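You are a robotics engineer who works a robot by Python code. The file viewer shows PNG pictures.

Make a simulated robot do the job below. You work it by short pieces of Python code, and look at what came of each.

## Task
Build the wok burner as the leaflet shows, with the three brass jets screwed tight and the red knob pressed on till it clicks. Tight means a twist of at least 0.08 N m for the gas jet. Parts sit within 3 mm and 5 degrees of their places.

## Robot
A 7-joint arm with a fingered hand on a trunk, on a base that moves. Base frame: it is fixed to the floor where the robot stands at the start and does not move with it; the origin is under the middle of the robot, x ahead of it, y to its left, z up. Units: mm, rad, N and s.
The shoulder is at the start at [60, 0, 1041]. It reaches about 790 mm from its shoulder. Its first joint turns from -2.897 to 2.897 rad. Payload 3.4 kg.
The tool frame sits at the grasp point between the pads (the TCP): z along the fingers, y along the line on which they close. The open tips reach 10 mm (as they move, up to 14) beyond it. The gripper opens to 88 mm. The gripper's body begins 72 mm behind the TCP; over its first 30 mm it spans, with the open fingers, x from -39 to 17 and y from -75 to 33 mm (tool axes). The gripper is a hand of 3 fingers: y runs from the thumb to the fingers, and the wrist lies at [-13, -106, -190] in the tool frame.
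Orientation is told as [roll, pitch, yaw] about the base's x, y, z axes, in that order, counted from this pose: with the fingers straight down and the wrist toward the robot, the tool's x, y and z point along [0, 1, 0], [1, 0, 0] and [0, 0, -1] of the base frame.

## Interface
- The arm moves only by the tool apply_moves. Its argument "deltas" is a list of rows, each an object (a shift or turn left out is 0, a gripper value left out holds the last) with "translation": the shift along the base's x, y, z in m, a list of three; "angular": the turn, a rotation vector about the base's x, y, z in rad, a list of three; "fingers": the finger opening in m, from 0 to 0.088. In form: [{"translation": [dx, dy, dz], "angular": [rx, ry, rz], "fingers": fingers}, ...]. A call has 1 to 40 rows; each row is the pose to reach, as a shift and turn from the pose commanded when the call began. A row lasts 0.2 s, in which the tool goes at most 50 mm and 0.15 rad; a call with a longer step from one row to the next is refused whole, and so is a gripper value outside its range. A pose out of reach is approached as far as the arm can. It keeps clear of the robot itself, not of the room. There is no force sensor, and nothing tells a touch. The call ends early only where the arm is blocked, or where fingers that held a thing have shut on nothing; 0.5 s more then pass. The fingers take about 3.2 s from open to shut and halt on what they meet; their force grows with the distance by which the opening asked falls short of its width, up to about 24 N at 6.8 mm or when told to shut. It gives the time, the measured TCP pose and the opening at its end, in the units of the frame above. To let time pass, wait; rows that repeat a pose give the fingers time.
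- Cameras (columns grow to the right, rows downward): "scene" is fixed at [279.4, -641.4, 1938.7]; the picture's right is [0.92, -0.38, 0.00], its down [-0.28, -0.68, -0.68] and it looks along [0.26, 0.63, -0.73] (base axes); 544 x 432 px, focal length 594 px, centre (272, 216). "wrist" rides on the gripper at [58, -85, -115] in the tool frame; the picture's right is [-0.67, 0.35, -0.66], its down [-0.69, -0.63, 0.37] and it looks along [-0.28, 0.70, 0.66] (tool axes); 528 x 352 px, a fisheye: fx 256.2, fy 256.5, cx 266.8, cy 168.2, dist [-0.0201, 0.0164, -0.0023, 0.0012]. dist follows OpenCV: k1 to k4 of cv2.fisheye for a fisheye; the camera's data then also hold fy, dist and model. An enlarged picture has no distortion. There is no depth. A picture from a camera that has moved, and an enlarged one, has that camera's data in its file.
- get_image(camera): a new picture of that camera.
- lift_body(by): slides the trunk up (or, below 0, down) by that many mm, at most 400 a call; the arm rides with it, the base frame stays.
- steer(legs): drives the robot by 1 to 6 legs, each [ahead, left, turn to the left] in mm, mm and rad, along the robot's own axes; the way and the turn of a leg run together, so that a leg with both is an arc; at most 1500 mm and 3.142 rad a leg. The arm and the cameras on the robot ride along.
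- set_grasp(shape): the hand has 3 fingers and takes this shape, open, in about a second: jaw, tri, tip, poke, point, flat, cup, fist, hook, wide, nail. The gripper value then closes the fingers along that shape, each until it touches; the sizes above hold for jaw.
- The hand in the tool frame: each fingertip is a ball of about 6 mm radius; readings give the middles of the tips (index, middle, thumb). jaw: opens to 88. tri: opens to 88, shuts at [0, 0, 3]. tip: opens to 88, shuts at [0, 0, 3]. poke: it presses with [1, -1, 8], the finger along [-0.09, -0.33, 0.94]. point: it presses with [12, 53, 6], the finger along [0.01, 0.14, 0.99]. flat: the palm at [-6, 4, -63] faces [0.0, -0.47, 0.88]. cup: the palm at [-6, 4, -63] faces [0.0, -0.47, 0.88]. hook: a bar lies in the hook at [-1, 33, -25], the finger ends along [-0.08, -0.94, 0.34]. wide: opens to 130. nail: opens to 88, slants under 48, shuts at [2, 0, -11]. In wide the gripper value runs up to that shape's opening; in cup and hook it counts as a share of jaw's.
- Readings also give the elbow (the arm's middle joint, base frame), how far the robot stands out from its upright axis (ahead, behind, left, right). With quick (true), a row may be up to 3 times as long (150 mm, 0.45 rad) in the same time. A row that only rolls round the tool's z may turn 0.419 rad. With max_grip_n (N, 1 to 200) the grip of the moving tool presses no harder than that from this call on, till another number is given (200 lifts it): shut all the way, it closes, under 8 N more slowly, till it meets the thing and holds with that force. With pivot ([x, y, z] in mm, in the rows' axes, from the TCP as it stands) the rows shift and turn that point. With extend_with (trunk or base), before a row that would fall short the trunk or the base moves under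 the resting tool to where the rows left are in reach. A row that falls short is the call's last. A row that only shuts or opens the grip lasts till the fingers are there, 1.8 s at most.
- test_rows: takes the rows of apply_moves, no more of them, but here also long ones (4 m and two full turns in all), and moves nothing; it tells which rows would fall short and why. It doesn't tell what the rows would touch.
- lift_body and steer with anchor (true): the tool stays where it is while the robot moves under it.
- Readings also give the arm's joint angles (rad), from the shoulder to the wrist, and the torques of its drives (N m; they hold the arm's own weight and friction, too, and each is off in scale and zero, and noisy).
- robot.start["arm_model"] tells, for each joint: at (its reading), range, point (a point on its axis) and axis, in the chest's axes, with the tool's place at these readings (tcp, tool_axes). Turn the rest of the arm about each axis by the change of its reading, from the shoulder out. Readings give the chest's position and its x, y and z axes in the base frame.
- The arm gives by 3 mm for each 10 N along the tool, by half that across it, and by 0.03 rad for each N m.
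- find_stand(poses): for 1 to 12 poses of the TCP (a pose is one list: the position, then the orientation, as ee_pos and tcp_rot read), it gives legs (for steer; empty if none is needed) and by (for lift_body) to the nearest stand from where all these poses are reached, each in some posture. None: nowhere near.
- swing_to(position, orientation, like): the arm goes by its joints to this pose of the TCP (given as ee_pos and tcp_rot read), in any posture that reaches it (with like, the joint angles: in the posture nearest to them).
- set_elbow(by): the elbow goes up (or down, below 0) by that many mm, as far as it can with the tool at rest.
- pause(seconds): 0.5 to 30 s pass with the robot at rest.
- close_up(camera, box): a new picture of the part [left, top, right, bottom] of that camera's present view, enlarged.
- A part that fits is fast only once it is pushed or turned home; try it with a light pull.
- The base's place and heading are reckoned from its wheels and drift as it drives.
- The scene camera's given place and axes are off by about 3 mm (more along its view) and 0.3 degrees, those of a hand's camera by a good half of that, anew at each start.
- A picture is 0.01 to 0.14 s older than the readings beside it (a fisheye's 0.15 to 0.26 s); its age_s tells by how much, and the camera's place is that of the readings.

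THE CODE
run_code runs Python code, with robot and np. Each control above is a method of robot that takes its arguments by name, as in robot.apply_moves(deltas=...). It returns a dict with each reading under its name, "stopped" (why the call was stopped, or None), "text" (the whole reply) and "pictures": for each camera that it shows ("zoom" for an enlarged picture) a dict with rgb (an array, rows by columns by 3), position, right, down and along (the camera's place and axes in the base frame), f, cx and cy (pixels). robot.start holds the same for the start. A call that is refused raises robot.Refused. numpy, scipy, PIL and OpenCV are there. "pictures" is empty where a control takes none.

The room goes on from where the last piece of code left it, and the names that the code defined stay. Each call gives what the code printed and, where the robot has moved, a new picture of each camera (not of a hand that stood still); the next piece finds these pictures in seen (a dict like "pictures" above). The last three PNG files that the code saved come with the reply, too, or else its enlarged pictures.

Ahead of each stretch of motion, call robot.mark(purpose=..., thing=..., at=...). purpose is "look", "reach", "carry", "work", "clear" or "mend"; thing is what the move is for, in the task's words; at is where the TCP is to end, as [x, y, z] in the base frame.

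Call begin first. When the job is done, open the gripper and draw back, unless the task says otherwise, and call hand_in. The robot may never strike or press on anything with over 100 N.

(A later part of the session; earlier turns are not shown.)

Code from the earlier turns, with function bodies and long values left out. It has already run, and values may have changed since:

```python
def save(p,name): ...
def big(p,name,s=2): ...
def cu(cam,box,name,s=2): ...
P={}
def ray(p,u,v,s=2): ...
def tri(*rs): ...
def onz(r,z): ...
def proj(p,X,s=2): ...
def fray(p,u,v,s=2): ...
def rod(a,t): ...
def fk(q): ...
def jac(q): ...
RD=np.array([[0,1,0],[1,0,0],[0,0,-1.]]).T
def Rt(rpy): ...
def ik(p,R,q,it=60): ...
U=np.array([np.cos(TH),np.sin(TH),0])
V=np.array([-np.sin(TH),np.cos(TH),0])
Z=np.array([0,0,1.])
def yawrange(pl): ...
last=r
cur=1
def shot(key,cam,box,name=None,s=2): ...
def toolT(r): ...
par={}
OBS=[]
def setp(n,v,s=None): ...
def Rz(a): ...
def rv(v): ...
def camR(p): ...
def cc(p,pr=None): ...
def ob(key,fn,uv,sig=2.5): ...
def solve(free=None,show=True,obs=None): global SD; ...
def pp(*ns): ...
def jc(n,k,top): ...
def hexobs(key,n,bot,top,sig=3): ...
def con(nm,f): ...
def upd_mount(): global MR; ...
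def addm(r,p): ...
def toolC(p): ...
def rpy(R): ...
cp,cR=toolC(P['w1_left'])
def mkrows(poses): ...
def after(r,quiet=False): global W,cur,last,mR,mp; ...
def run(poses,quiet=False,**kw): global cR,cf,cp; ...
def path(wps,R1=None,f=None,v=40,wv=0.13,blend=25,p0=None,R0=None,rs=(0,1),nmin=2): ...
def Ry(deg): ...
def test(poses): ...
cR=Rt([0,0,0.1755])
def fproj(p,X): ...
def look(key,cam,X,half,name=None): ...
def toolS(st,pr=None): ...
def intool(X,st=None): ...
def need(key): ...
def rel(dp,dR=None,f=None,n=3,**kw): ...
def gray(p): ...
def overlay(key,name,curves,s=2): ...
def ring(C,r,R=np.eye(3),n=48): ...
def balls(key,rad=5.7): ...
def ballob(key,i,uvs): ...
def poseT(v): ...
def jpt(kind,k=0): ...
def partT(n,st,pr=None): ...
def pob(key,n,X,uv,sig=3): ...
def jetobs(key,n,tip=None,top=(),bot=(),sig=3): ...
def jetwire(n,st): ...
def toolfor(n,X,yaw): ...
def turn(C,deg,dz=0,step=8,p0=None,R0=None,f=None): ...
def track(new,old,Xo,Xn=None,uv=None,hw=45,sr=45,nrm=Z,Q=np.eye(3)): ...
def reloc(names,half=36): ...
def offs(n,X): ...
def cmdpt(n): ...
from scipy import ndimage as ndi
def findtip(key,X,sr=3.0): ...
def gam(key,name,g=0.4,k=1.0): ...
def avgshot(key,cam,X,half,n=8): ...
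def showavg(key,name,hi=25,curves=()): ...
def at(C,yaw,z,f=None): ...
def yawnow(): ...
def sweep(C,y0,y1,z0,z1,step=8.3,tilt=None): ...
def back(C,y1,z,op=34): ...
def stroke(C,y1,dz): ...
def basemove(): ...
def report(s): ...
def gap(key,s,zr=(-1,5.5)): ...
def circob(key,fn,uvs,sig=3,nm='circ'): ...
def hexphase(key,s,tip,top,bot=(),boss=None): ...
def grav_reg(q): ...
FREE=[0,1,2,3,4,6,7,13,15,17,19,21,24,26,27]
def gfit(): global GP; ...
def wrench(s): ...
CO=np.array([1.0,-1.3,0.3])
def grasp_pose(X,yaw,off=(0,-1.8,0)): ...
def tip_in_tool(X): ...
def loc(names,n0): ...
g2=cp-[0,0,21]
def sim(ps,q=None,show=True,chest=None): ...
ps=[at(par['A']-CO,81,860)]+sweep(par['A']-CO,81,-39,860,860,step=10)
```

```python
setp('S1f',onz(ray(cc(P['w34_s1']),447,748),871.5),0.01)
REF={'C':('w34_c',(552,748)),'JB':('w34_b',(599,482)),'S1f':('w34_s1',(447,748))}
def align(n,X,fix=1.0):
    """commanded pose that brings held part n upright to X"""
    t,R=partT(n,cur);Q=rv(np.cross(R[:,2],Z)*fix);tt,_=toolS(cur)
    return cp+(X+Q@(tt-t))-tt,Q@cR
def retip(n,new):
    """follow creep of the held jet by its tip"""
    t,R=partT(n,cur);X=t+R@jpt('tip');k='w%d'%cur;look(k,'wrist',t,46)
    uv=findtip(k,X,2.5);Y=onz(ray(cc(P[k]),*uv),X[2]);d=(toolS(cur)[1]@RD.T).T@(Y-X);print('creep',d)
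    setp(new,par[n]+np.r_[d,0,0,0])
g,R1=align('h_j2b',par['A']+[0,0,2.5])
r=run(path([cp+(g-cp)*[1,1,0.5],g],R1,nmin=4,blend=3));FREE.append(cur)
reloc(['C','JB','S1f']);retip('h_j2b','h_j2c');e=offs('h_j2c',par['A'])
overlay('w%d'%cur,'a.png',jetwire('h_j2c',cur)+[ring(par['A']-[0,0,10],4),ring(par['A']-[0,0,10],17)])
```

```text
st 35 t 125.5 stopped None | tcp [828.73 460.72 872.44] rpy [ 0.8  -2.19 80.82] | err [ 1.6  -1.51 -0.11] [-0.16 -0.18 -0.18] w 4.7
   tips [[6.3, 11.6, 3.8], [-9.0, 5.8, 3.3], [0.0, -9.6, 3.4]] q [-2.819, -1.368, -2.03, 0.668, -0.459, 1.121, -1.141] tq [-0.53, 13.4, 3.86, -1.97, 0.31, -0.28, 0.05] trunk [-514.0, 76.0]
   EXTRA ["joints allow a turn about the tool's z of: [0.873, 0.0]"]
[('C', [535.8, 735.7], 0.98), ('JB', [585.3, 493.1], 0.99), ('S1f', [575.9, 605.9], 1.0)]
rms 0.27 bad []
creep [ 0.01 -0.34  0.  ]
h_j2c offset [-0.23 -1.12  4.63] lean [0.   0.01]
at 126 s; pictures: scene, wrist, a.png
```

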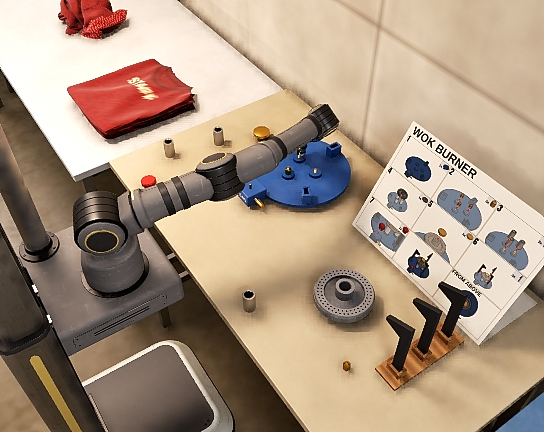

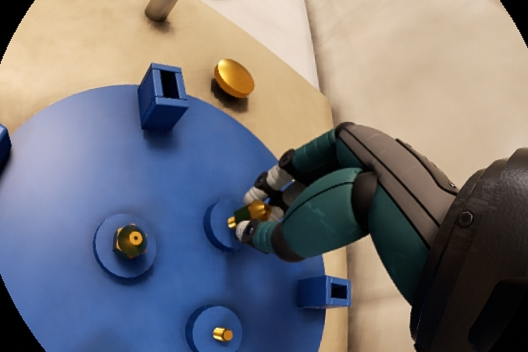

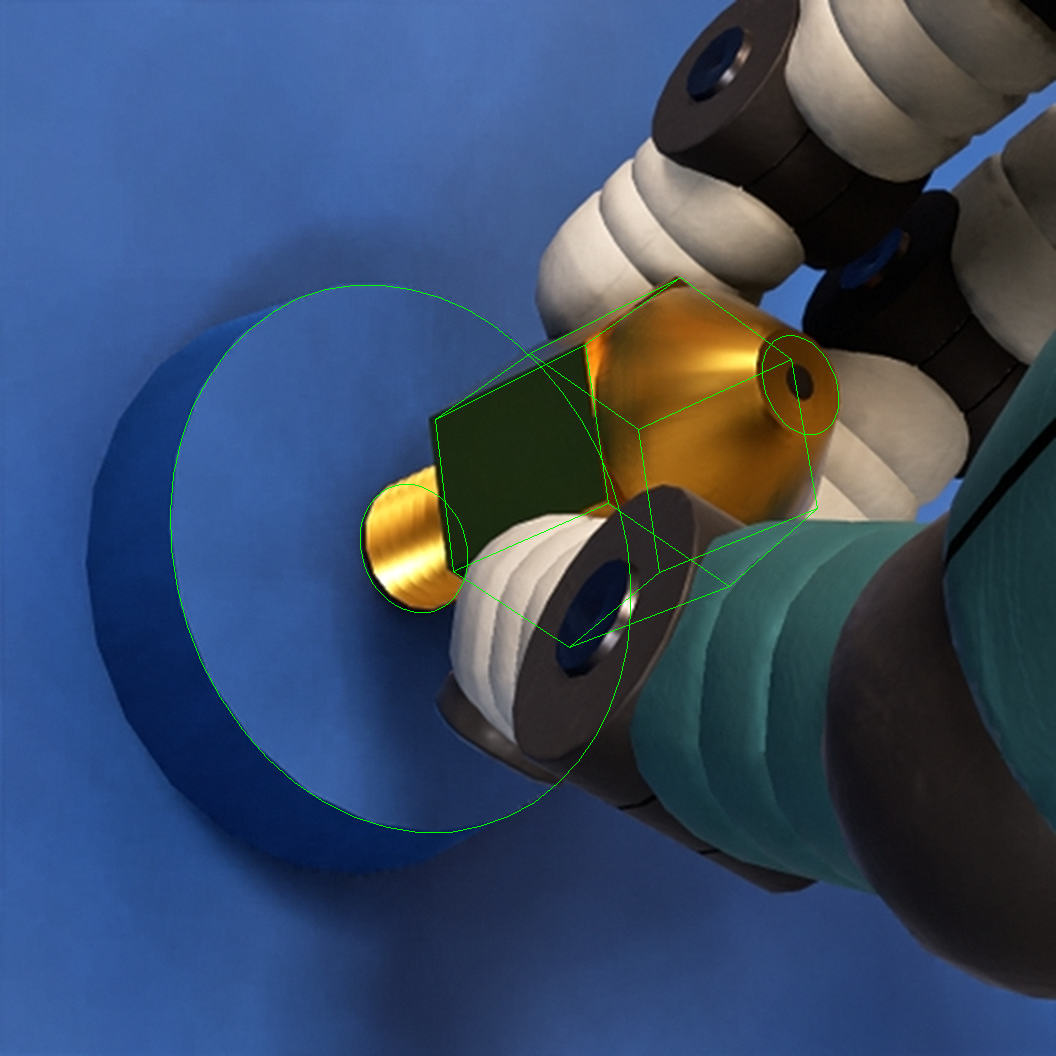

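```python
g,R1=align('h_j2b',par['A']+[0,0,-2.5],0)
r=run(path([cp+(g-cp)*[1,1,0.35],g],R1,nmin=4,blend=2))
reloc(['C','JB','S1f']);e=offs('h_j2b',par['A']);gfit();wrench(cur)
look('w%d'%cur,'wrist',par['A'],46);overlay('w%d'%cur,'a.png',jetwire('h_j2b',cur)+[ring(par['A']-[0,0,10],4),ring(par['A']-[0,0,10],17)])
```

```text
st 36 t 126.9 stopped None | tcp [828.42 461.08 866.53] rpy [ 0.75 -2.22 80.83] | err [ 0.73 -2.23  1.12] [-0.13 -0.23 -0.17] w 3.4
   tips [[6.3, 11.6, 3.8], [-9.2, 4.7, 4.6], [0.8, -10.2, 3.9]] q [-2.82, -1.381, -2.032, 0.668, -0.463, 1.11, -1.147] tq [-0.07, 14.31, 3.91, -2.09, 0.33, -0.27, 0.01] trunk [-514.0, 76.0]
   EXTRA ["joints allow a turn about the tool's z of: [0.873, 0.0]"]
[('C', [524.7, 791.4], 0.98), ('JB', [554.2, 501.5], 0.98), ('S1f', [556.3, 590.3], 1.0)]
rms 0.19 bad []
h_j2b offset [ 0.03  0.23 -2.44] lean [-0.05 -0.04]
res [0.285, 0.346, 0.113, 0.191, 0.045, 0.078, 0.03]
st 36 hand applies F [ 0.1 -0.   0.2] M [-0.016, -0.017, 0.007] +- [0.79 0.55 0.68 0.08]
at 127 s; pictures: scene, wrist, a.png
```

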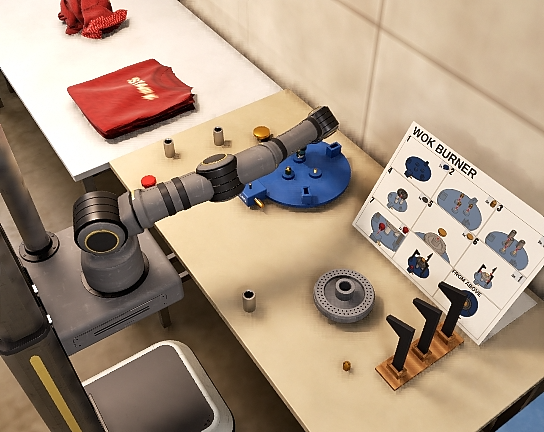

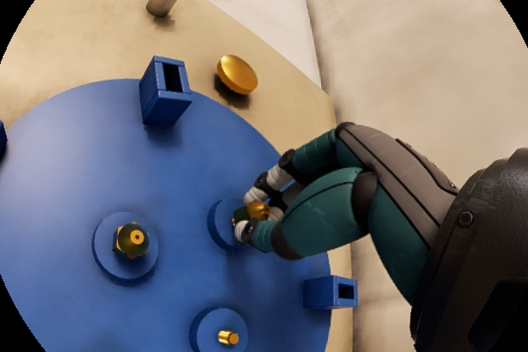

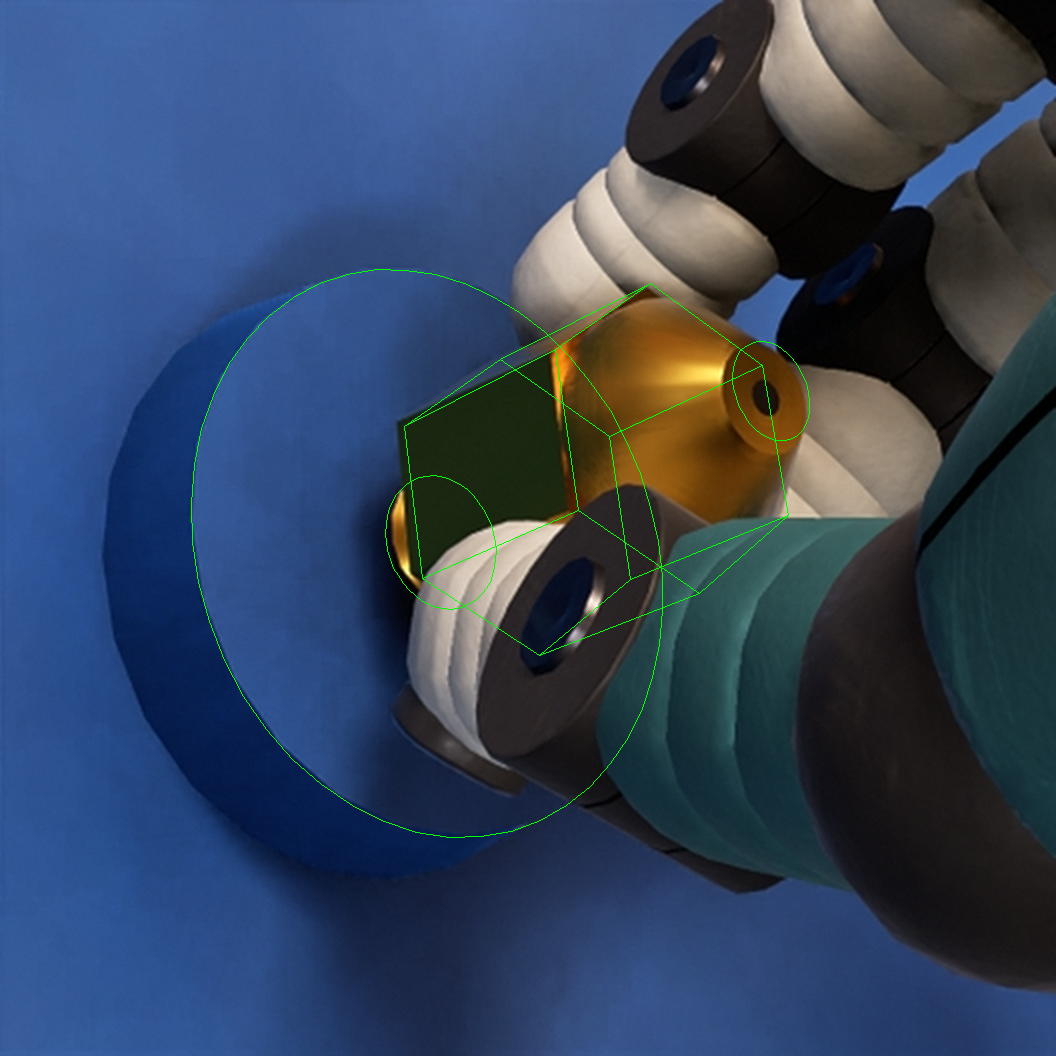

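```python
r=run(path([cp+[0,0,-5]],nmin=3))
reloc(['C','JB','S1f']);e=offs('h_j2b',par['A']);wrench(cur)
look('w%d'%cur,'wrist',par['A'],44,'c.png')
assert e[2]<-5
CA=cmdpt('h_j2b');print(CA)
robot.mark(purpose='work',thing='brass jet',at=[float(x) for x in mp])
ps=turn(CA,-45,dz=0,step=6)
ps=[(p+R@np.array([1.5,0,0])*min(1,(i+1)/3),R,f) for i,(p,R,f) in enumerate(ps)]
r=run(ps);report('A');wrench(cur)
```

```text
st 37 t 127.8 stopped None | tcp [830.46 462.17 863.1 ] rpy [ 0.75 -2.33 80.81] | err [ 2.77 -1.14  2.69] [-0.02 -0.25 -0.19] w 3.3
   tips [[6.3, 11.6, 3.8], [-8.2, 5.5, 2.7], [1.4, -10.0, 2.9]] q [-2.824, -1.388, -2.032, 0.661, -0.463, 1.108, -1.152] tq [0.64, 12.65, 2.64, -1.77, -0.17, -0.04, 0.03] trunk [-514.0, 76.0]
   EXTRA ["joints allow a turn about the tool's z of: [0.873, 0.0]"]
[('C', [552.8, 789.6], 0.99), ('JB', [612.0, 493.4], 0.99), ('S1f', [599.6, 611.0], 1.0)]
rms 0.18 bad []
h_j2b offset [ 0.44  0.04 -5.42] lean [-0.02 -0.11]
st 37 hand applies F [-0.4 -1.3 -3. ] M [-0.017, -0.019, -0.061] +- [0.79 0.56 0.68 0.08]
[825.74 464.55 850.48]
st 38 t 130.0 stopped None | tcp [827.65 460.97 863.72] rpy [ 0.64 -2.52 36.08] | err [ 2.29 -2.53  3.28] [-0.17 -0.38  0.08] w 3.5
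   tips [[6.3, 11.6, 3.8], [-9.3, 5.7, 3.5], [-0.5, -10.2, 3.2]] q [-2.726, -1.002, -2.313, 1.349, -0.827, 0.433, 0.11] tq [-1.46, 9.74, 4.71, -2.1, 0.22, -0.1, 0.14] trunk [-514.0, 76.0]
   EXTRA ["joints allow a turn about the tool's z of: [0.175, -0.873]"]
s38 gap 4.05 side 0.00
base shift [('SP', [-0.07, 0.37], 0.99), ('S2', [0.11, 0.04], 0.99), ('S3', [0.02, -0.05], 0.96)]
st 38 hand applies F [-2.3  1.6 -1.8] M [-0.012, 0.017, -0.07] +- [1.05 0.69 0.95 0.09]
at 130 s; pictures: scene, wrist, c.png, a.png
```

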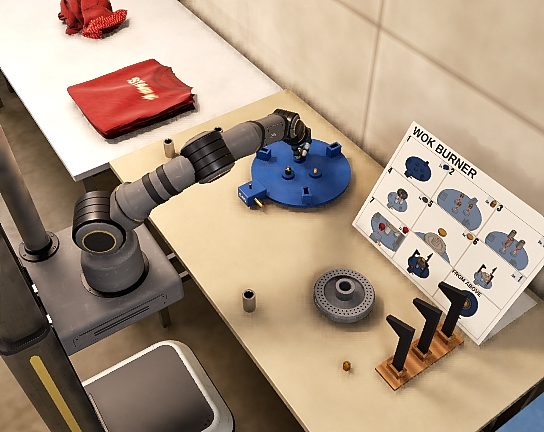

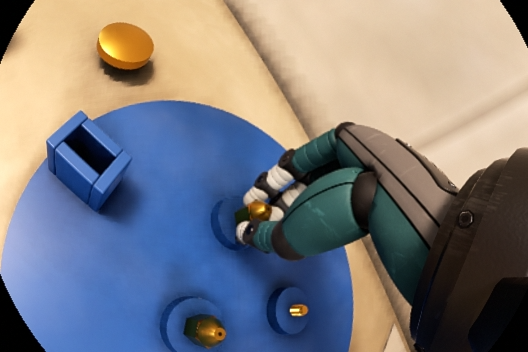

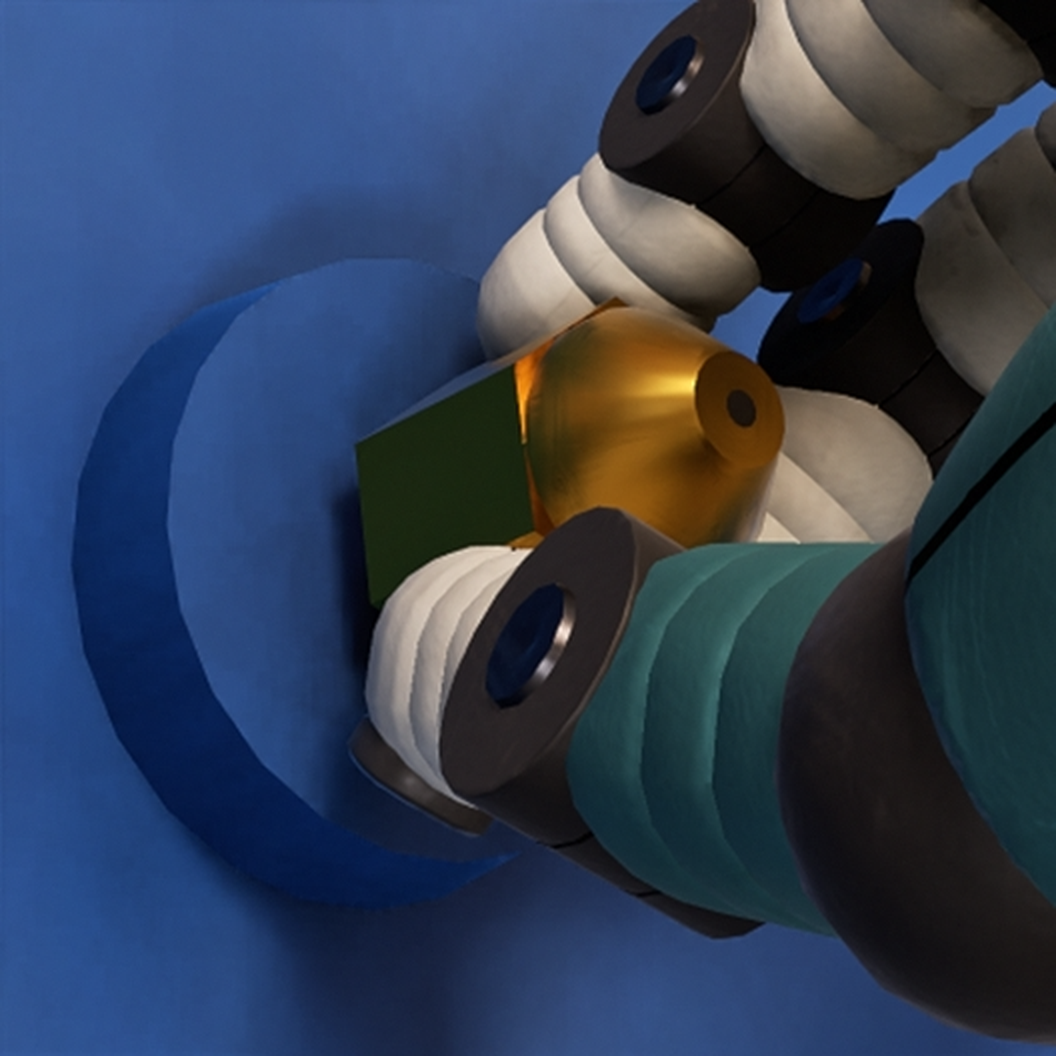

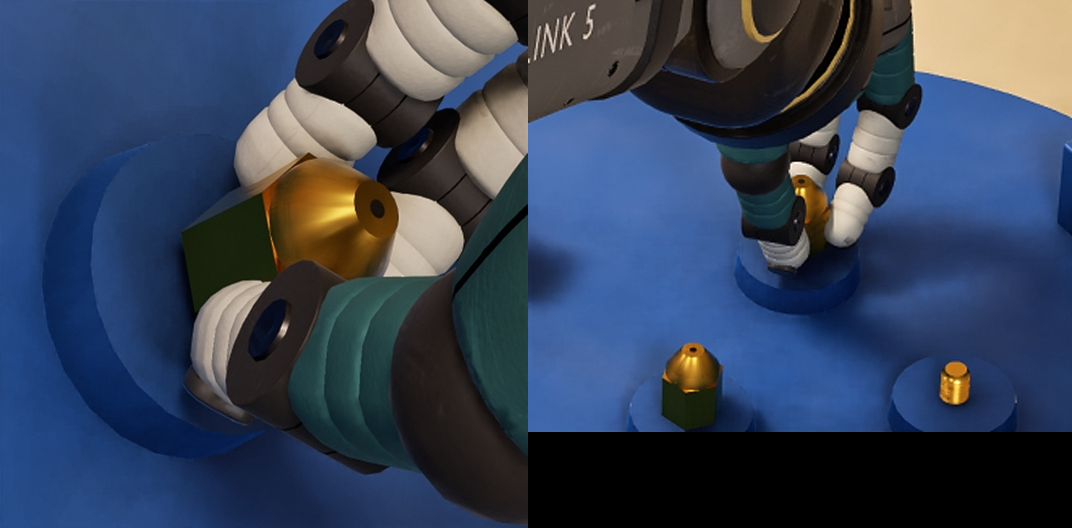

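```python
hexphase('w37','A',(741,408),[(614,297),(514,363),(534,531)],[(355,446),(371,603)],[(405,259),(350,260),(235,318),(195,385),(172,460),(167,530),(180,620),(215,700),(290,800),(400,853)])
Rc=np.array(last['chest axes']).T;ch=np.array(last['chest position'])
def jpath(qa,qb):
    T=[fk(qa+(qb-qa)*s) for s in np.linspace(0,1,21)]
    X=np.array([Rc@t[0]+ch for t in T]);d=X[-1]-X[0];L=np.linalg.norm(d);d/=L
    s=np.clip((X-X[0])@d,0,L);dev=np.linalg.norm(X-X[0]-s[:,None]*d,axis=1)
    return dev.max().round(0),X[:,2].min().round(0),(X@U).max().round(0),(X@V).min().round(0),(X@V).max().round(0)
qb,e=sim([at(par['A'],60,930)],q=np.array([0,0.8,0.1,1.2,0.6,0.7,-1.3]),show=False);print(qb,e)
dirA=(par['A']-[273.7,247.8,0])*[1,1,0];dirA/=np.linalg.norm(dirA)
for back_,z in [(60,960),(100,980),(130,990),(160,1000),(190,1000)]:
    Pm=par['A']-dirA*back_;Pm[2]=z
    qa,e=sim(path([cp+[0,0,50],Pm]),show=False)
    print(back_,z,qa,round(e,3),jpath(qa,qb))
```

```text
rms 0.87 bad []
w37 hex angle 58.0 (in hand 37.1) gap 3.95 height 22.08 stud in tool [2.56 0.47 4.2 ]
[-0.04  0.85  0.04  1.04  0.57  0.86 -1.11] 0.0002540353415534306
60 960 [-2.47 -0.69 -2.1   1.63 -0.68  0.52  0.1 ] 0.001 (np.float64(317.0), np.float64(930.0), np.float64(901.0), np.float64(227.0), np.float64(334.0))
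100 980 [-2.27 -0.55 -1.94  1.8  -0.59  0.5   0.08] 0.001 (np.float64(236.0), np.float64(930.0), np.float64(901.0), np.float64(240.0), np.float64(323.0))
130 990 [-2.07 -0.47 -1.78  1.92 -0.51  0.48  0.04] 0.001 (np.float64(184.0), np.float64(930.0), np.float64(901.0), np.float64(245.0), np.float64(314.0))
160 1000 [-1.8  -0.42 -1.54  2.03 -0.44  0.48 -0.01] 0.001 (np.float64(141.0), np.float64(930.0), np.float64(901.0), np.float64(246.0), np.float64(306.0))
190 1000 [-1.53 -0.43 -1.29  2.15 -0.43  0.47 -0.01] 0.001 (np.float64(115.0), np.float64(930.0), np.float64(901.0), np.float64(241.0), np.float64(300.0))
at 130 s; pictures: none, as the robot has not moved
```

```python
Pm=par['A']-dirA*150;Pm[2]=995
robot.mark(purpose='clear',thing='brass jet',at=[float(x) for x in Pm])
r=run([(cp,cR,34)]+path([cp+[0,0,60],Pm],Ry(40),blend=35));FREE.append(cur)
qa=np.array(r['joint angles']);print(jpath(qa,qb))
def swing(p,R,like):
    global cp,cR
    r=robot.swing_to(position=[float(x) for x in p],orientation=[float(x) for x in rpy(R)],like=[float(x) for x in like])
    cp,cR=np.array(p,float),R.copy();after(r);FREE.append(cur);return r
robot.mark(purpose='reach',thing='brass jet',at=[float(x) for x in par['A']+[0,0,4]])
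GO=np.array([0,-1.0,0])
p,R,_=at(par['A'],55,920)
r=swing(p,R,qb)
look('w%d'%cur,'wrist',par['A'],40,'a.png');print(cur)
```

```text
st 39 t 133.6 stopped None | tcp [688.33 409.21 995.36] rpy [-0.05 -0.01 39.65] | err [0.91 0.14 0.36] [-0.03 -0.04 -0.35] w 31.4
   tips [[5.5, 22.8, 3.8], [-10.1, 22.8, 2.8], [-0.4, -24.2, 2.7]] q [-1.943, -0.616, -1.581, 1.939, -0.721, 0.623, 0.11] tq [-0.06, 4.17, 4.11, -4.2, 0.02, -0.42, -0.03] trunk [-514.0, 76.0]
   EXTRA ["joints allow a turn about the tool's z of: [2.094, -1.92]"]
(np.float64(184.0), np.float64(930.0), np.float64(901.0), np.float64(232.0), np.float64(311.0))
st 40 t 136.7 stopped None | tcp [825.4  463.78 919.46] rpy [-0.21  0.11 55.14] | err [-0.95 -0.35 -0.54] [-0.21 -0.11  0.14] w 31.4
   tips [[5.5, 22.8, 3.8], [-10.1, 22.8, 2.8], [-0.4, -24.2, 2.7]] q [-0.082, 0.833, -0.03, 1.108, 0.623, 0.789, -1.075] tq [0.06, -12.69, 0.25, -4.78, 0.32, -0.31, -0.01] trunk [-514.0, 76.0]
40
at 137 s; pictures: scene, wrist, a.png
```

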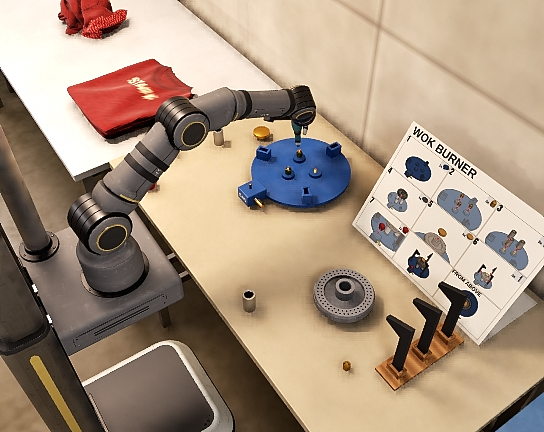

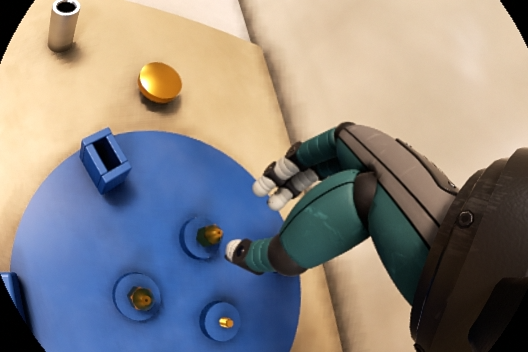

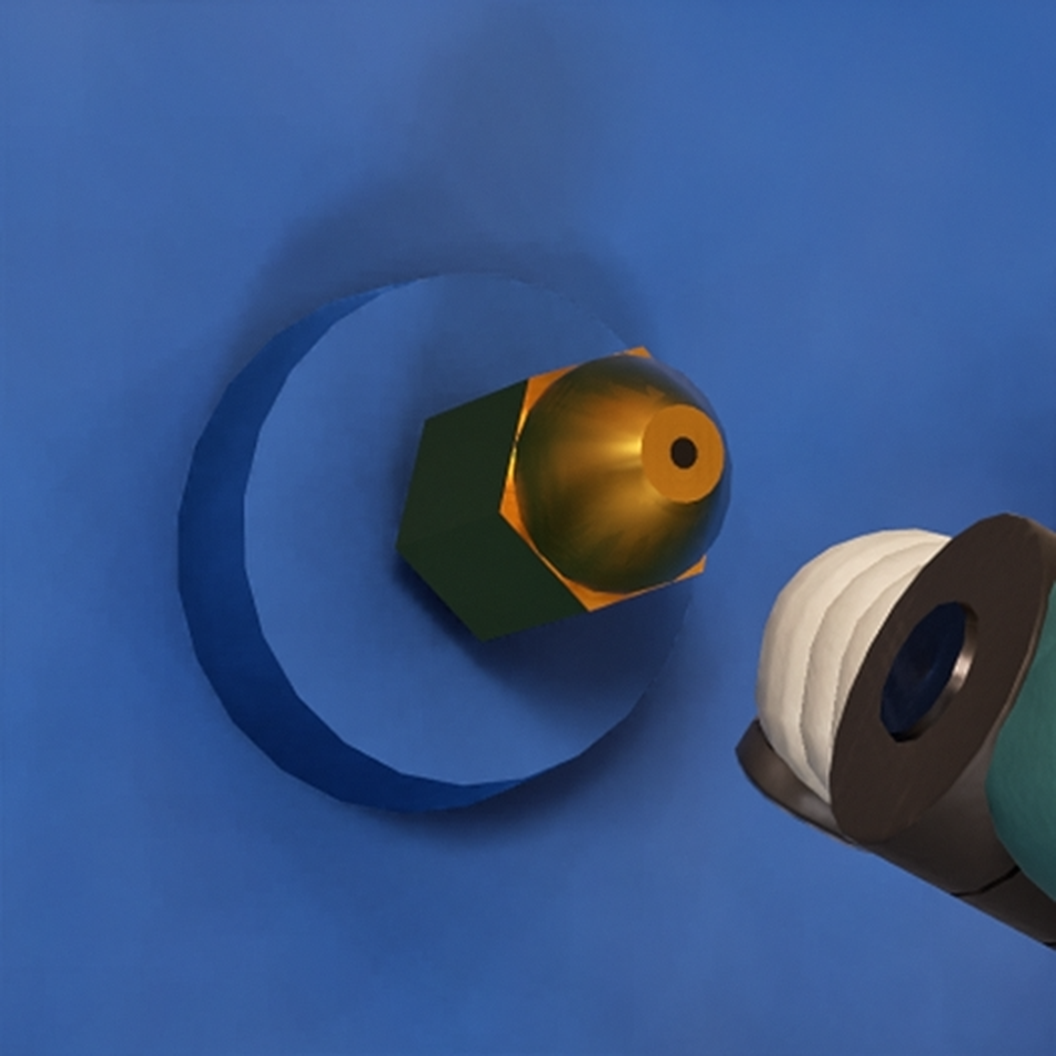

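```python
hexphase('w40','A',(683,453),[(643,347),(528,379),(499,513),(590,611),(704,572)],[(426,420),(397,547),(484,641)],[(480,273),(390,287),(300,355),(260,425),(244,510),(260,610),(300,703),(390,770),(520,780),(610,735)])
def findtip2(key,X,sr=5.0):
    # dark dot inside an even, lighter ring
    p=P[key];c=cc(p);u=proj(c,X,1);pxmm=p['f']/((X-c['position'])@c['along'])
    g=np.log(ndi.gaussian_filter(p['rgb'][:,:,0].astype(float),0.8)+12)
    n=int(sr*pxmm);yy,xx=np.mgrid[-n:n+1,-n:n+1];yy=yy+u[1]-.5;xx=xx+u[0]-.5
    def samp(rad): return np.array([ndi.map_coordinates(g,[yy+d[1],xx+d[0]],order=1,mode='nearest') for d in proj(c,ring(X,rad,n=12)[:-1],1)-u])
    a=samp(0.55);b=samp(1.15);S=(b-a).min(0)+(b-a).mean(0)
    S=ndi.gaussian_filter(S,1);m=S>S.max()*0.85
    return 2*np.array([xx[m].mean()+.5,yy[m].mean()+.5]),S.max()
def autohex(s,g,key=None):
    if key is None: key='w%d'%cur;look(key,'wrist',par[s],44)
    need(key);p=P[key];c=cc(p);X=par[s]+[0,0,11.8+g]
    uv,sc=findtip2(key,X);T=onz(ray(c,*uv),X[2]);im=np.log(ndi.gaussian_filter(p['rgb'].astype(float),(0.8,0.8,0))+10)
    v=c['position']-T;az=np.arctan2(v[1],v[0]);S=[]
    A_=np.radians(np.arange(0,60,0.5))
    for a in A_:
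        tot=0
        for k in range(6):
            an=a+(k+.5)*np.pi/3
            if np.cos(an-az)<-0.2: continue
            nn=np.array([np.cos(an),np.sin(an),0]);tt=np.array([-nn[1],nn[0],0])
            E=T+[0,0,-8.1]+7.5*nn+np.outer(np.r_[np.linspace(-4.1,-2,8),np.linspace(2,4.1,8)],tt)
            f=lambda E:(lambda u:ndi.map_coordinates(im[:,:,0],[u[:,1],u[:,0]],order=1))(proj(c,E,1)-.5)
            tot+=np.clip(f(E-0.2*nn)-f(E+0.2*nn),0,1.0).mean()
        S.append(tot)
    a=np.degrees(A_[np.argmax(ndi.gaussian_filter1d(np.array(S),2,mode='wrap'))]);yw=np.degrees(rpy(toolS(p['st'])[1])[2]);x=intool(T,p['st'])
    print(key,'hex %.1f in hand %.1f'%(a,(a-yw)%60),'tip in tool',x,'q %.1f %.1f'%(sc,max(S)));return a,x
for k,s,g in [('w40','A',4.1),('w37','A',4.2),('w38','A',4.1),('w21','B',1.15),('w22','B',.8),('w23','B',.65),('w24','B',.6),('w26','B',.55),('w28','B',.55),('w30','B',.55)]: autohex(s,g,k)
CO=np.array([0.,0,0.5]);CA=par['A']-[0.3,0.3,0]
p,R,_=at(CA,56,862.8)
r=run(path([p+[0,0,25],p],R,f=35,blend=10));FREE.append(cur);autohex('A',4.1);big(P['w%d'%cur],'a.png')
test(sweep(CA,56,-42,862,862,step=10)+sweep(CA,-42,80,862,860,step=10)+sweep(CA,80,-44,860,859,step=10))
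```

```text
rms 0.96 bad []
w40 hex angle 17.1 (in hand 22.0) gap 3.67 height 21.89 stud in tool [-1.29  0.   60.57]
w40 hex 17.0 in hand 21.8 tip in tool [-1.36 -0.27 44.67] q 2.1 3.5
w37 hex 59.0 in hand 38.2 tip in tool [  2.78   1.14 -11.78] q 1.2 1.3
w38 hex 13.5 in hand 37.4 tip in tool [  1.44   2.02 -11.48] q 1.4 0.8
w21 hex 50.5 in hand 12.7 tip in tool [ -3.33  -0.75 -12.24] q 3.0 3.6
w22 hex 1.5 in hand 23.6 tip in tool [ -5.7   -1.21 -12.16] q 2.9 0.3
w23 hex 34.5 in hand 56.1 tip in tool [ -5.44   0.25 -11.35] q 3.5 0.3
w24 hex 7.0 in hand 16.9 tip in tool [ -3.43  -0.94 -10.33] q 2.4 3.5
w26 hex 52.5 in hand 2.7 tip in tool [ -4.8   -0.9  -10.96] q 3.1 2.9
w28 hex 53.5 in hand 49.5 tip in tool [ -2.8    1.39 -10.08] q 2.4 1.1
w30 hex 52.5 in hand 4.8 tip in tool [ -1.93   1.22 -10.63] q 2.4 2.4
st 41 t 137.7 stopped None | tcp [826.22 465.54 861.89] rpy [-0.15  0.18 55.93] | err [ 0.17  1.73 -0.91] [-0.23 -0.03 -0.07] w 31.4
   tips [[5.5, 22.8, 3.8], [-10.1, 22.8, 2.8], [-0.4, -24.2, 2.7]] q [-0.051, 0.935, 0.023, 1.122, 0.651, 0.691, -1.171] tq [-0.02, -13.0, 0.39, -4.48, 0.28, -0.26, -0.01] trunk [-514.0, 76.0]
   EXTRA ["joints allow a turn about the tool's z of: [1.92, -0.524]"]
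w41 hex 17.0 in hand 21.1 tip in tool [ -0.16  -3.58 -13.38] q 2.3 3.0
every row is in reach
fingertips at the last pose, as now bent (base frame): [[848.0, 452.0, 855.0], [837.0, 441.0, 856.0], [810.0, 481.0, 856.0]]
at 138 s; pictures: scene, wrist, a.png
```

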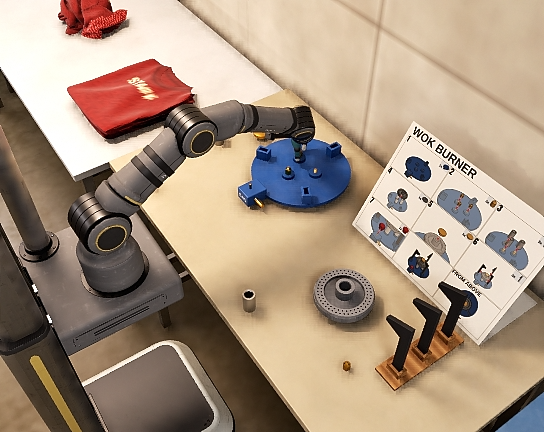

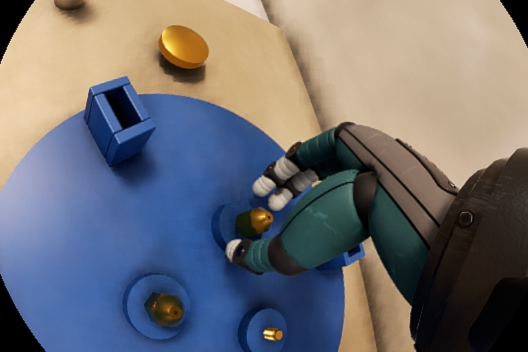

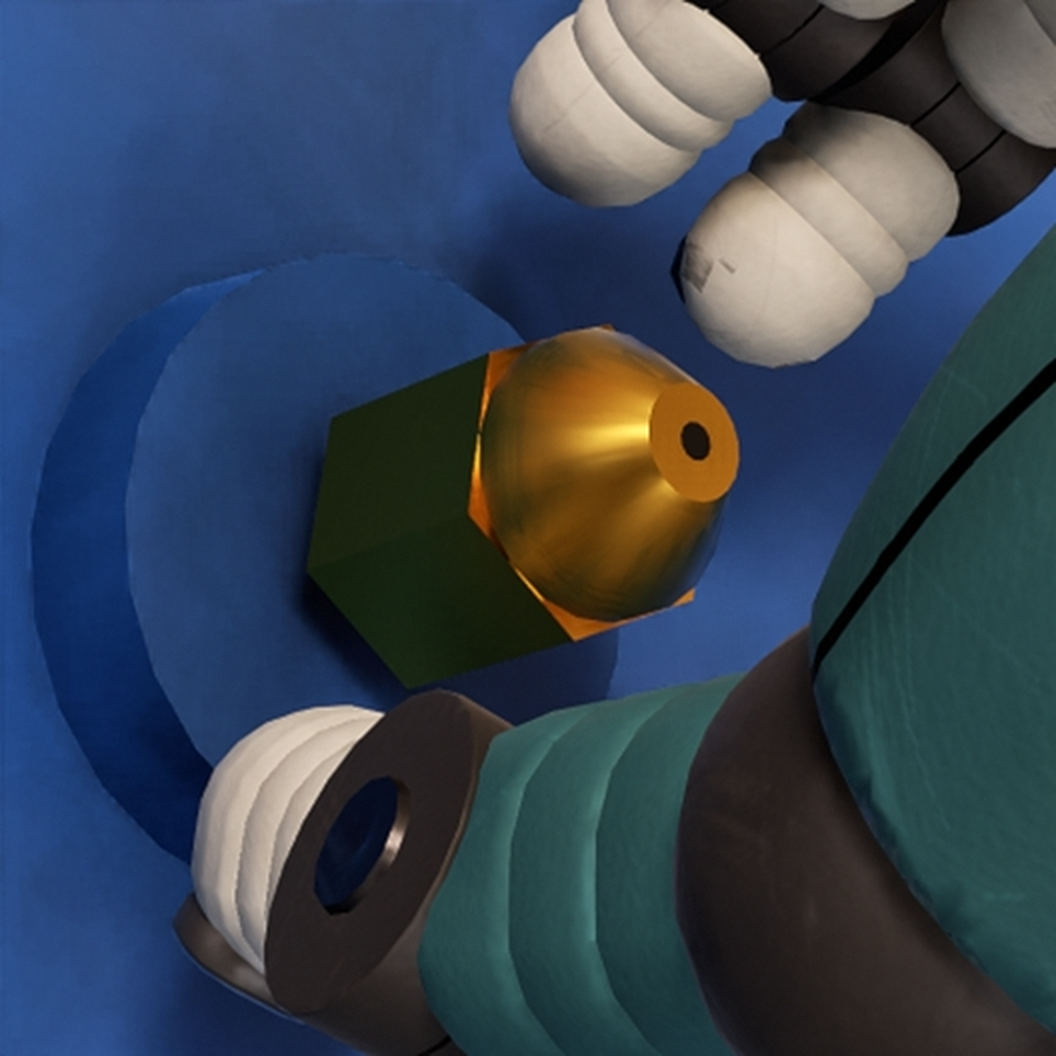

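```python
CA=CA+[-1.0,-1.0,0]
robot.mark(purpose='work',thing='brass jet',at=[float(x) for x in par['A']])
p,R,_=at(CA,55,863)
r=run([(p,R,None),(p,R,0)]+sweep(CA,55,-42,863,862.4,step=7.5),max_grip_n=12);report('A');wrench(cur)
r=run(back(CA,78,862.6,35));FREE.append(cur);autohex('A',3.75);big(P['w%d'%cur],'b.png')
```

```text
st 42 t 142.4 stopped None | tcp [827.61 464.93 860.83] rpy [  0.36  -0.26 -42.18] | err [ 1.07  1.93 -1.57] [ 0.09 -0.43 -0.18] w 4.3
   tips [[5.5, 8.4, 4.5], [-10.2, 10.4, 2.8], [0.4, -10.3, 3.3]] q [-0.808, 1.316, -1.126, 0.916, 0.51, 1.03, 1.119] tq [0.93, -12.79, -5.78, -0.83, -1.0, 1.03, -0.17] trunk [-514.0, 76.0]
   EXTRA ["joints allow a turn about the tool's z of: [0.175, -2.269]"]
s42 gap 3.70 side 0.05
base shift [('SP', [-0.09, 0.28], 0.95), ('S2', [0.11, 0.04], 0.99), ('S3', [0.05, 0.02], 0.98)]
st 42 hand applies F [-5.4 -4.1  2.7] M [-0.008, 0.014, -0.011] +- [0.89 0.42 0.71 0.07]
st 43 t 147.4 stopped None | tcp [825.38 462.13 861.55] rpy [-0.24  0.27 77.83] | err [ 0.48 -0.33 -1.05] [-0.31 -0.18 -0.17] w 36.0
   tips [[4.8, 23.6, 2.6], [-9.9, 24.4, 3.3], [-0.4, -24.0, 3.0]] q [0.028, 1.114, 0.12, 0.805, 0.565, 1.025, -1.424] tq [-0.19, -13.72, 0.91, -4.86, 0.28, 0.02, 0.01] trunk [-514.0, 76.0]
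   EXTRA ["joints allow a turn about the tool's z of: [2.269, -0.175]"]
w43 hex 35.5 in hand 17.7 tip in tool [ -1.82   0.76 -13.38] q 2.6 3.7
at 147 s; pictures: scene, wrist, a.png, b.png
```

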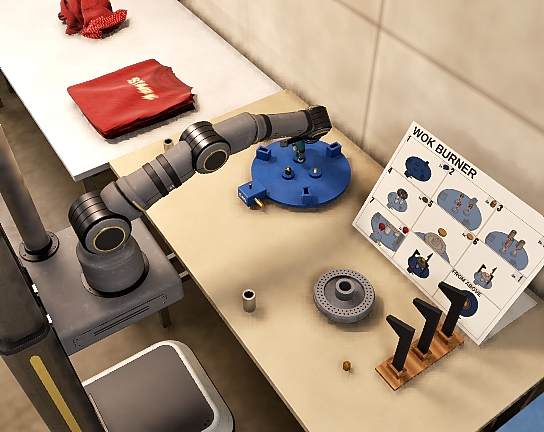

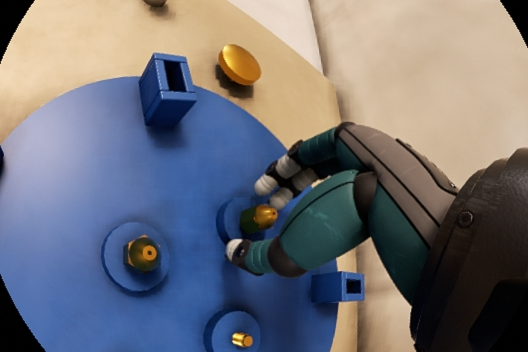

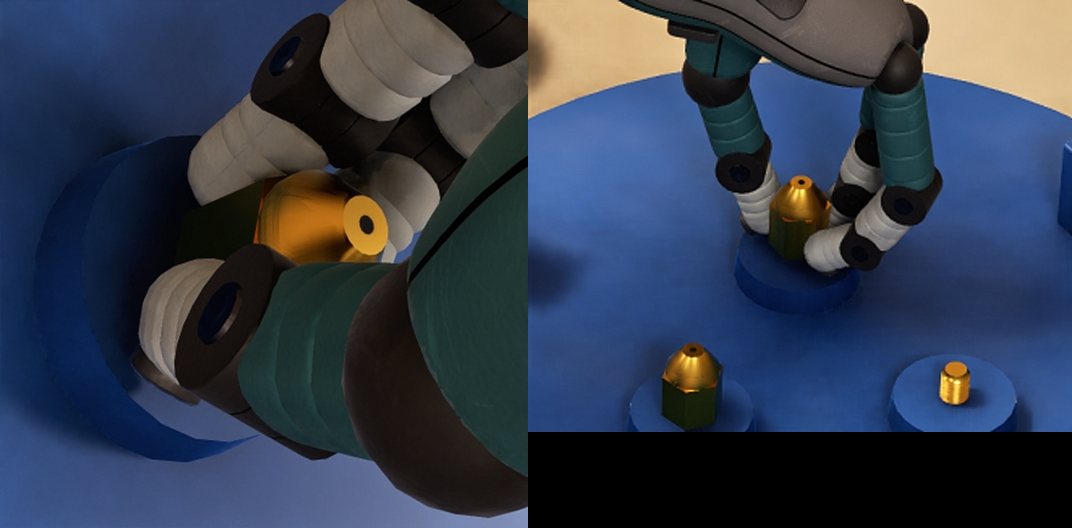

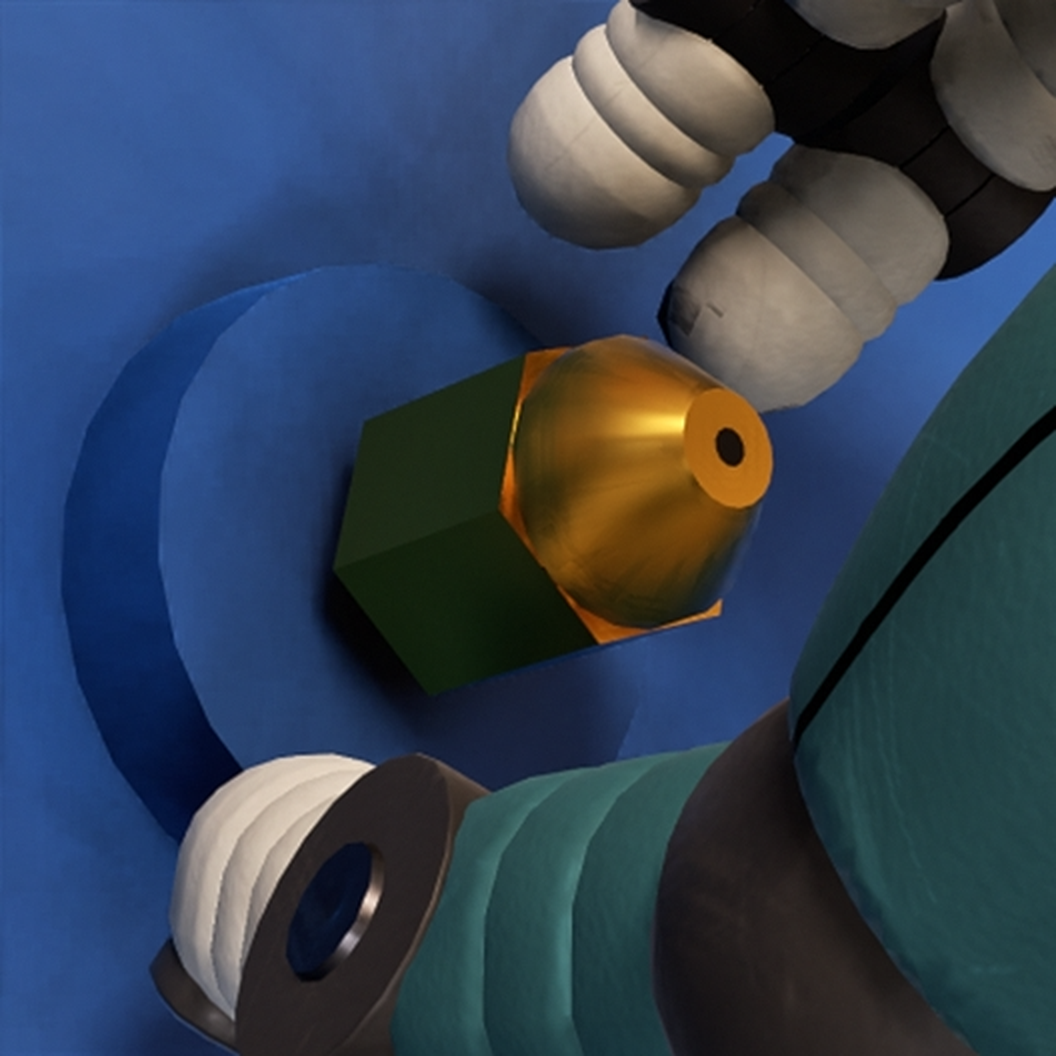

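```python
CA=CA+[1.0,0.8,0]
import io,contextlib
def quiet(f,*a,**k):
    with contextlib.redirect_stdout(io.StringIO()): return f(*a,**k)
def cycles(s,C,y0,y1,n,tot,ang,zoff):
    for i in range(n):
        g=4.25-tot/360*1.25;z=par[s][2]+g+zoff
        r=quiet(run,[(cp,cR,0)]+sweep(C,yawnow(),y1,z,z-0.4,step=8))
        assert not r['stopped'],r['text']
        w=quiet(wrench,cur);tips=np.array(r['fingertips'])
        look('s%d'%cur,'scene',par[s]+[0,0,3],28);gs=quiet(gap,'s%d'%cur,s)
        r=quiet(run,back(C,y0,z-0.4,35));FREE.append(cur)
        assert not r['stopped'],r['text']
        a,x=quiet(autohex,s,g-0.42);d=120+((ang-a-120+30)%60-30);tot+=d;ang=a
        print('st',cur,'tot %.0f hex %.1f in hand %.1f gap %.2f (exp %.2f)'%(tot,a,(a-y0)%60,gs,4.25-tot/360*1.25),'tip',x,'F',w[:3].round(1),'Mz %.2f'%w[5],'tips',tips[:,:2].tolist(),'q',r['joint angles'][:4])
        if tips[2,1]>-6 or abs(gs-(4.25-tot/360*1.25))>0.2 or abs(x[0]+1)>3 or abs(x[1])>4 or abs((a-y0)%60-26)>22: print('check');break
    return tot,ang
tot,ang=cycles('A',CA,78,-42,7,142.5,35.5,0.7)
big(P['w%d'%cur],'a.png')
```

```text
st 45 tot 262 hex 36.0 in hand 18.0 gap 3.25 (exp 3.34) tip [ -1.04  -0.03 -12.28] F [-1.6 -3.   3.9] Mz -0.06 tips [[5.5, 9.3], [-9.4, 10.2], [0.1, -10.2]] q [0.023, 1.129, 0.108, 0.771]
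st 47 tot 376 hex 42.5 in hand 24.5 gap 2.90 (exp 2.95) tip [ -0.49  -0.56 -12.63] F [-1.1  0.3  1.8] Mz -0.10 tips [[5.7, 9.4], [-10.1, 7.8], [-0.3, -10.8]] q [0.014, 1.131, 0.093, 0.766]
st 49 tot 479 hex 59.0 in hand 41.0 gap 2.55 (exp 2.59) tip [ -0.33  -0.92 -11.55] F [4.9 1.7 2.9] Mz -0.07 tips [[5.4, 9.9], [-8.8, 7.9], [-1.0, -10.9]] q [0.012, 1.121, 0.086, 0.785]
st 51 tot 596 hex 2.5 in hand 44.5 gap 2.10 (exp 2.18) tip [ -2.43   0.37 -10.3 ] F [ 1.1  2.3 -0.3] Mz -0.09 tips [[5.4, 9.9], [-9.7, 8.0], [0.5, -11.2]] q [0.017, 1.117, 0.101, 0.796]
st 53 tot 693 hex 25.0 in hand 7.0 gap 1.75 (exp 1.84) tip [ -1.06  -0.36 -11.9 ] F [-4.3 -3.5  2.7] Mz -0.07 tips [[5.2, 7.6], [-8.7, 10.1], [-0.4, -11.2]] q [0.01, 1.127, 0.084, 0.778]
st 55 tot 812 hex 26.5 in hand 8.5 gap 1.35 (exp 1.43) tip [ -1.07  -0.74 -12.05] F [-3.2 -2.3 -0.1] Mz -0.09 tips [[5.3, 9.5], [-9.7, 9.2], [-0.3, -10.1]] q [0.019, 1.127, 0.108, 0.784]
st 57 tot 926 hex 32.0 in hand 14.0 gap 0.95 (exp 1.03) tip [ -0.92   0.69 -11.52] F [-2.7 -0.3  1.5] Mz -0.10 tips [[5.3, 7.5], [-9.2, 9.8], [-0.5, -11.9]] q [0.016, 1.126, 0.093, 0.784]
at 220 s; pictures: scene, wrist, a.png
```

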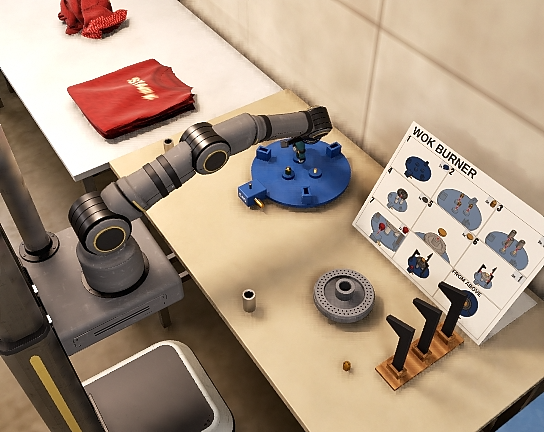

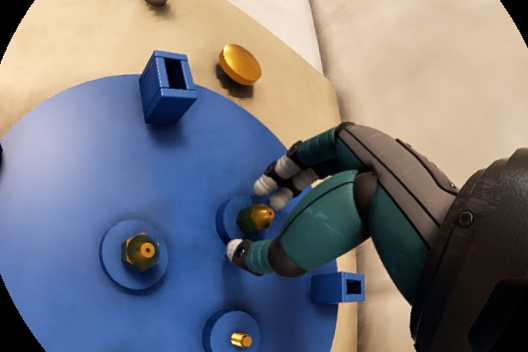

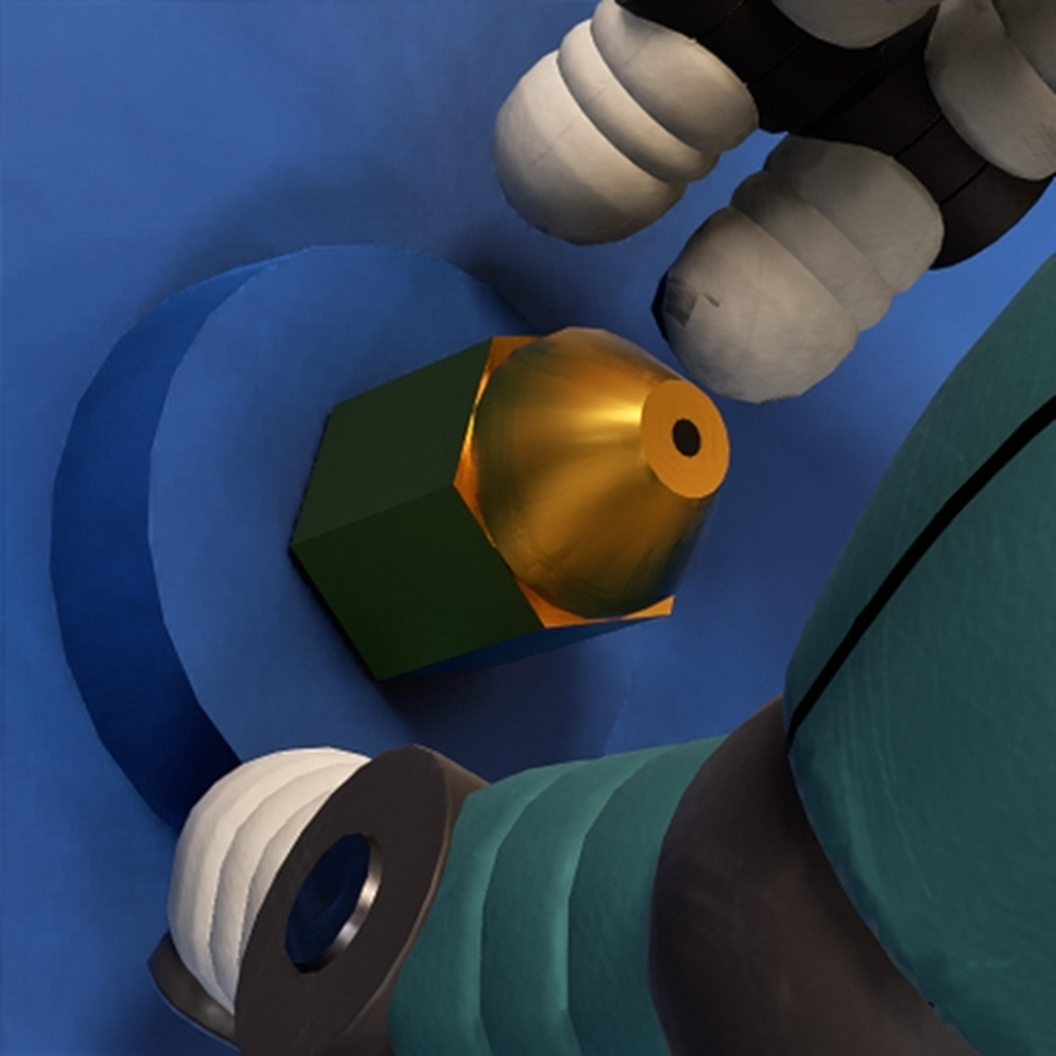

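```python
z=cp[2]
r=run([(cp,cR,0)]+sweep(CA,78,-42,z,z-0.4,step=7.5),max_grip_n=13);wrench(cur);report('A');autohex('A',0.65,'w%d'%cur);big(P['w%d'%cur],'b.png')
```

```text
st 58 t 225.1 stopped None | tcp [827.13 465.34 858.95] rpy [  0.07  -0.15 -41.97] | err [-0.42  1.54 -1.77] [-0.05 -0.16  0.03] w 7.6
   tips [[4.8, 8.1, 2.8], [-9.3, 9.0, 2.9], [0.4, -11.2, 1.4]] q [-0.81, 1.339, -1.159, 0.908, 0.555, 1.04, 1.1] tq [0.42, -12.1, -5.0, -1.53, -0.49, 0.22, 0.0] trunk [-514.0, 76.0]
   EXTRA ["joints allow a turn about the tool's z of: [0.175, -2.094]"]
st 58 hand applies F [-1.3 -1.3 -0.3] M [-0.01, 0.017, -0.064] +- [0.89 0.41 0.71 0.07]
s58 gap 0.55 side 0.00
base shift [('SP', [-0.09, 0.28], 0.96), ('S2', [0.11, 0.03], 0.99), ('S3', [0.05, 0.01], 0.98)]
w58 hex 31.5 in hand 13.5 tip in tool [ -1.85  -0.45 -12.89] q 2.7 0.7
at 225 s; pictures: scene, wrist, a.png, b.png
```

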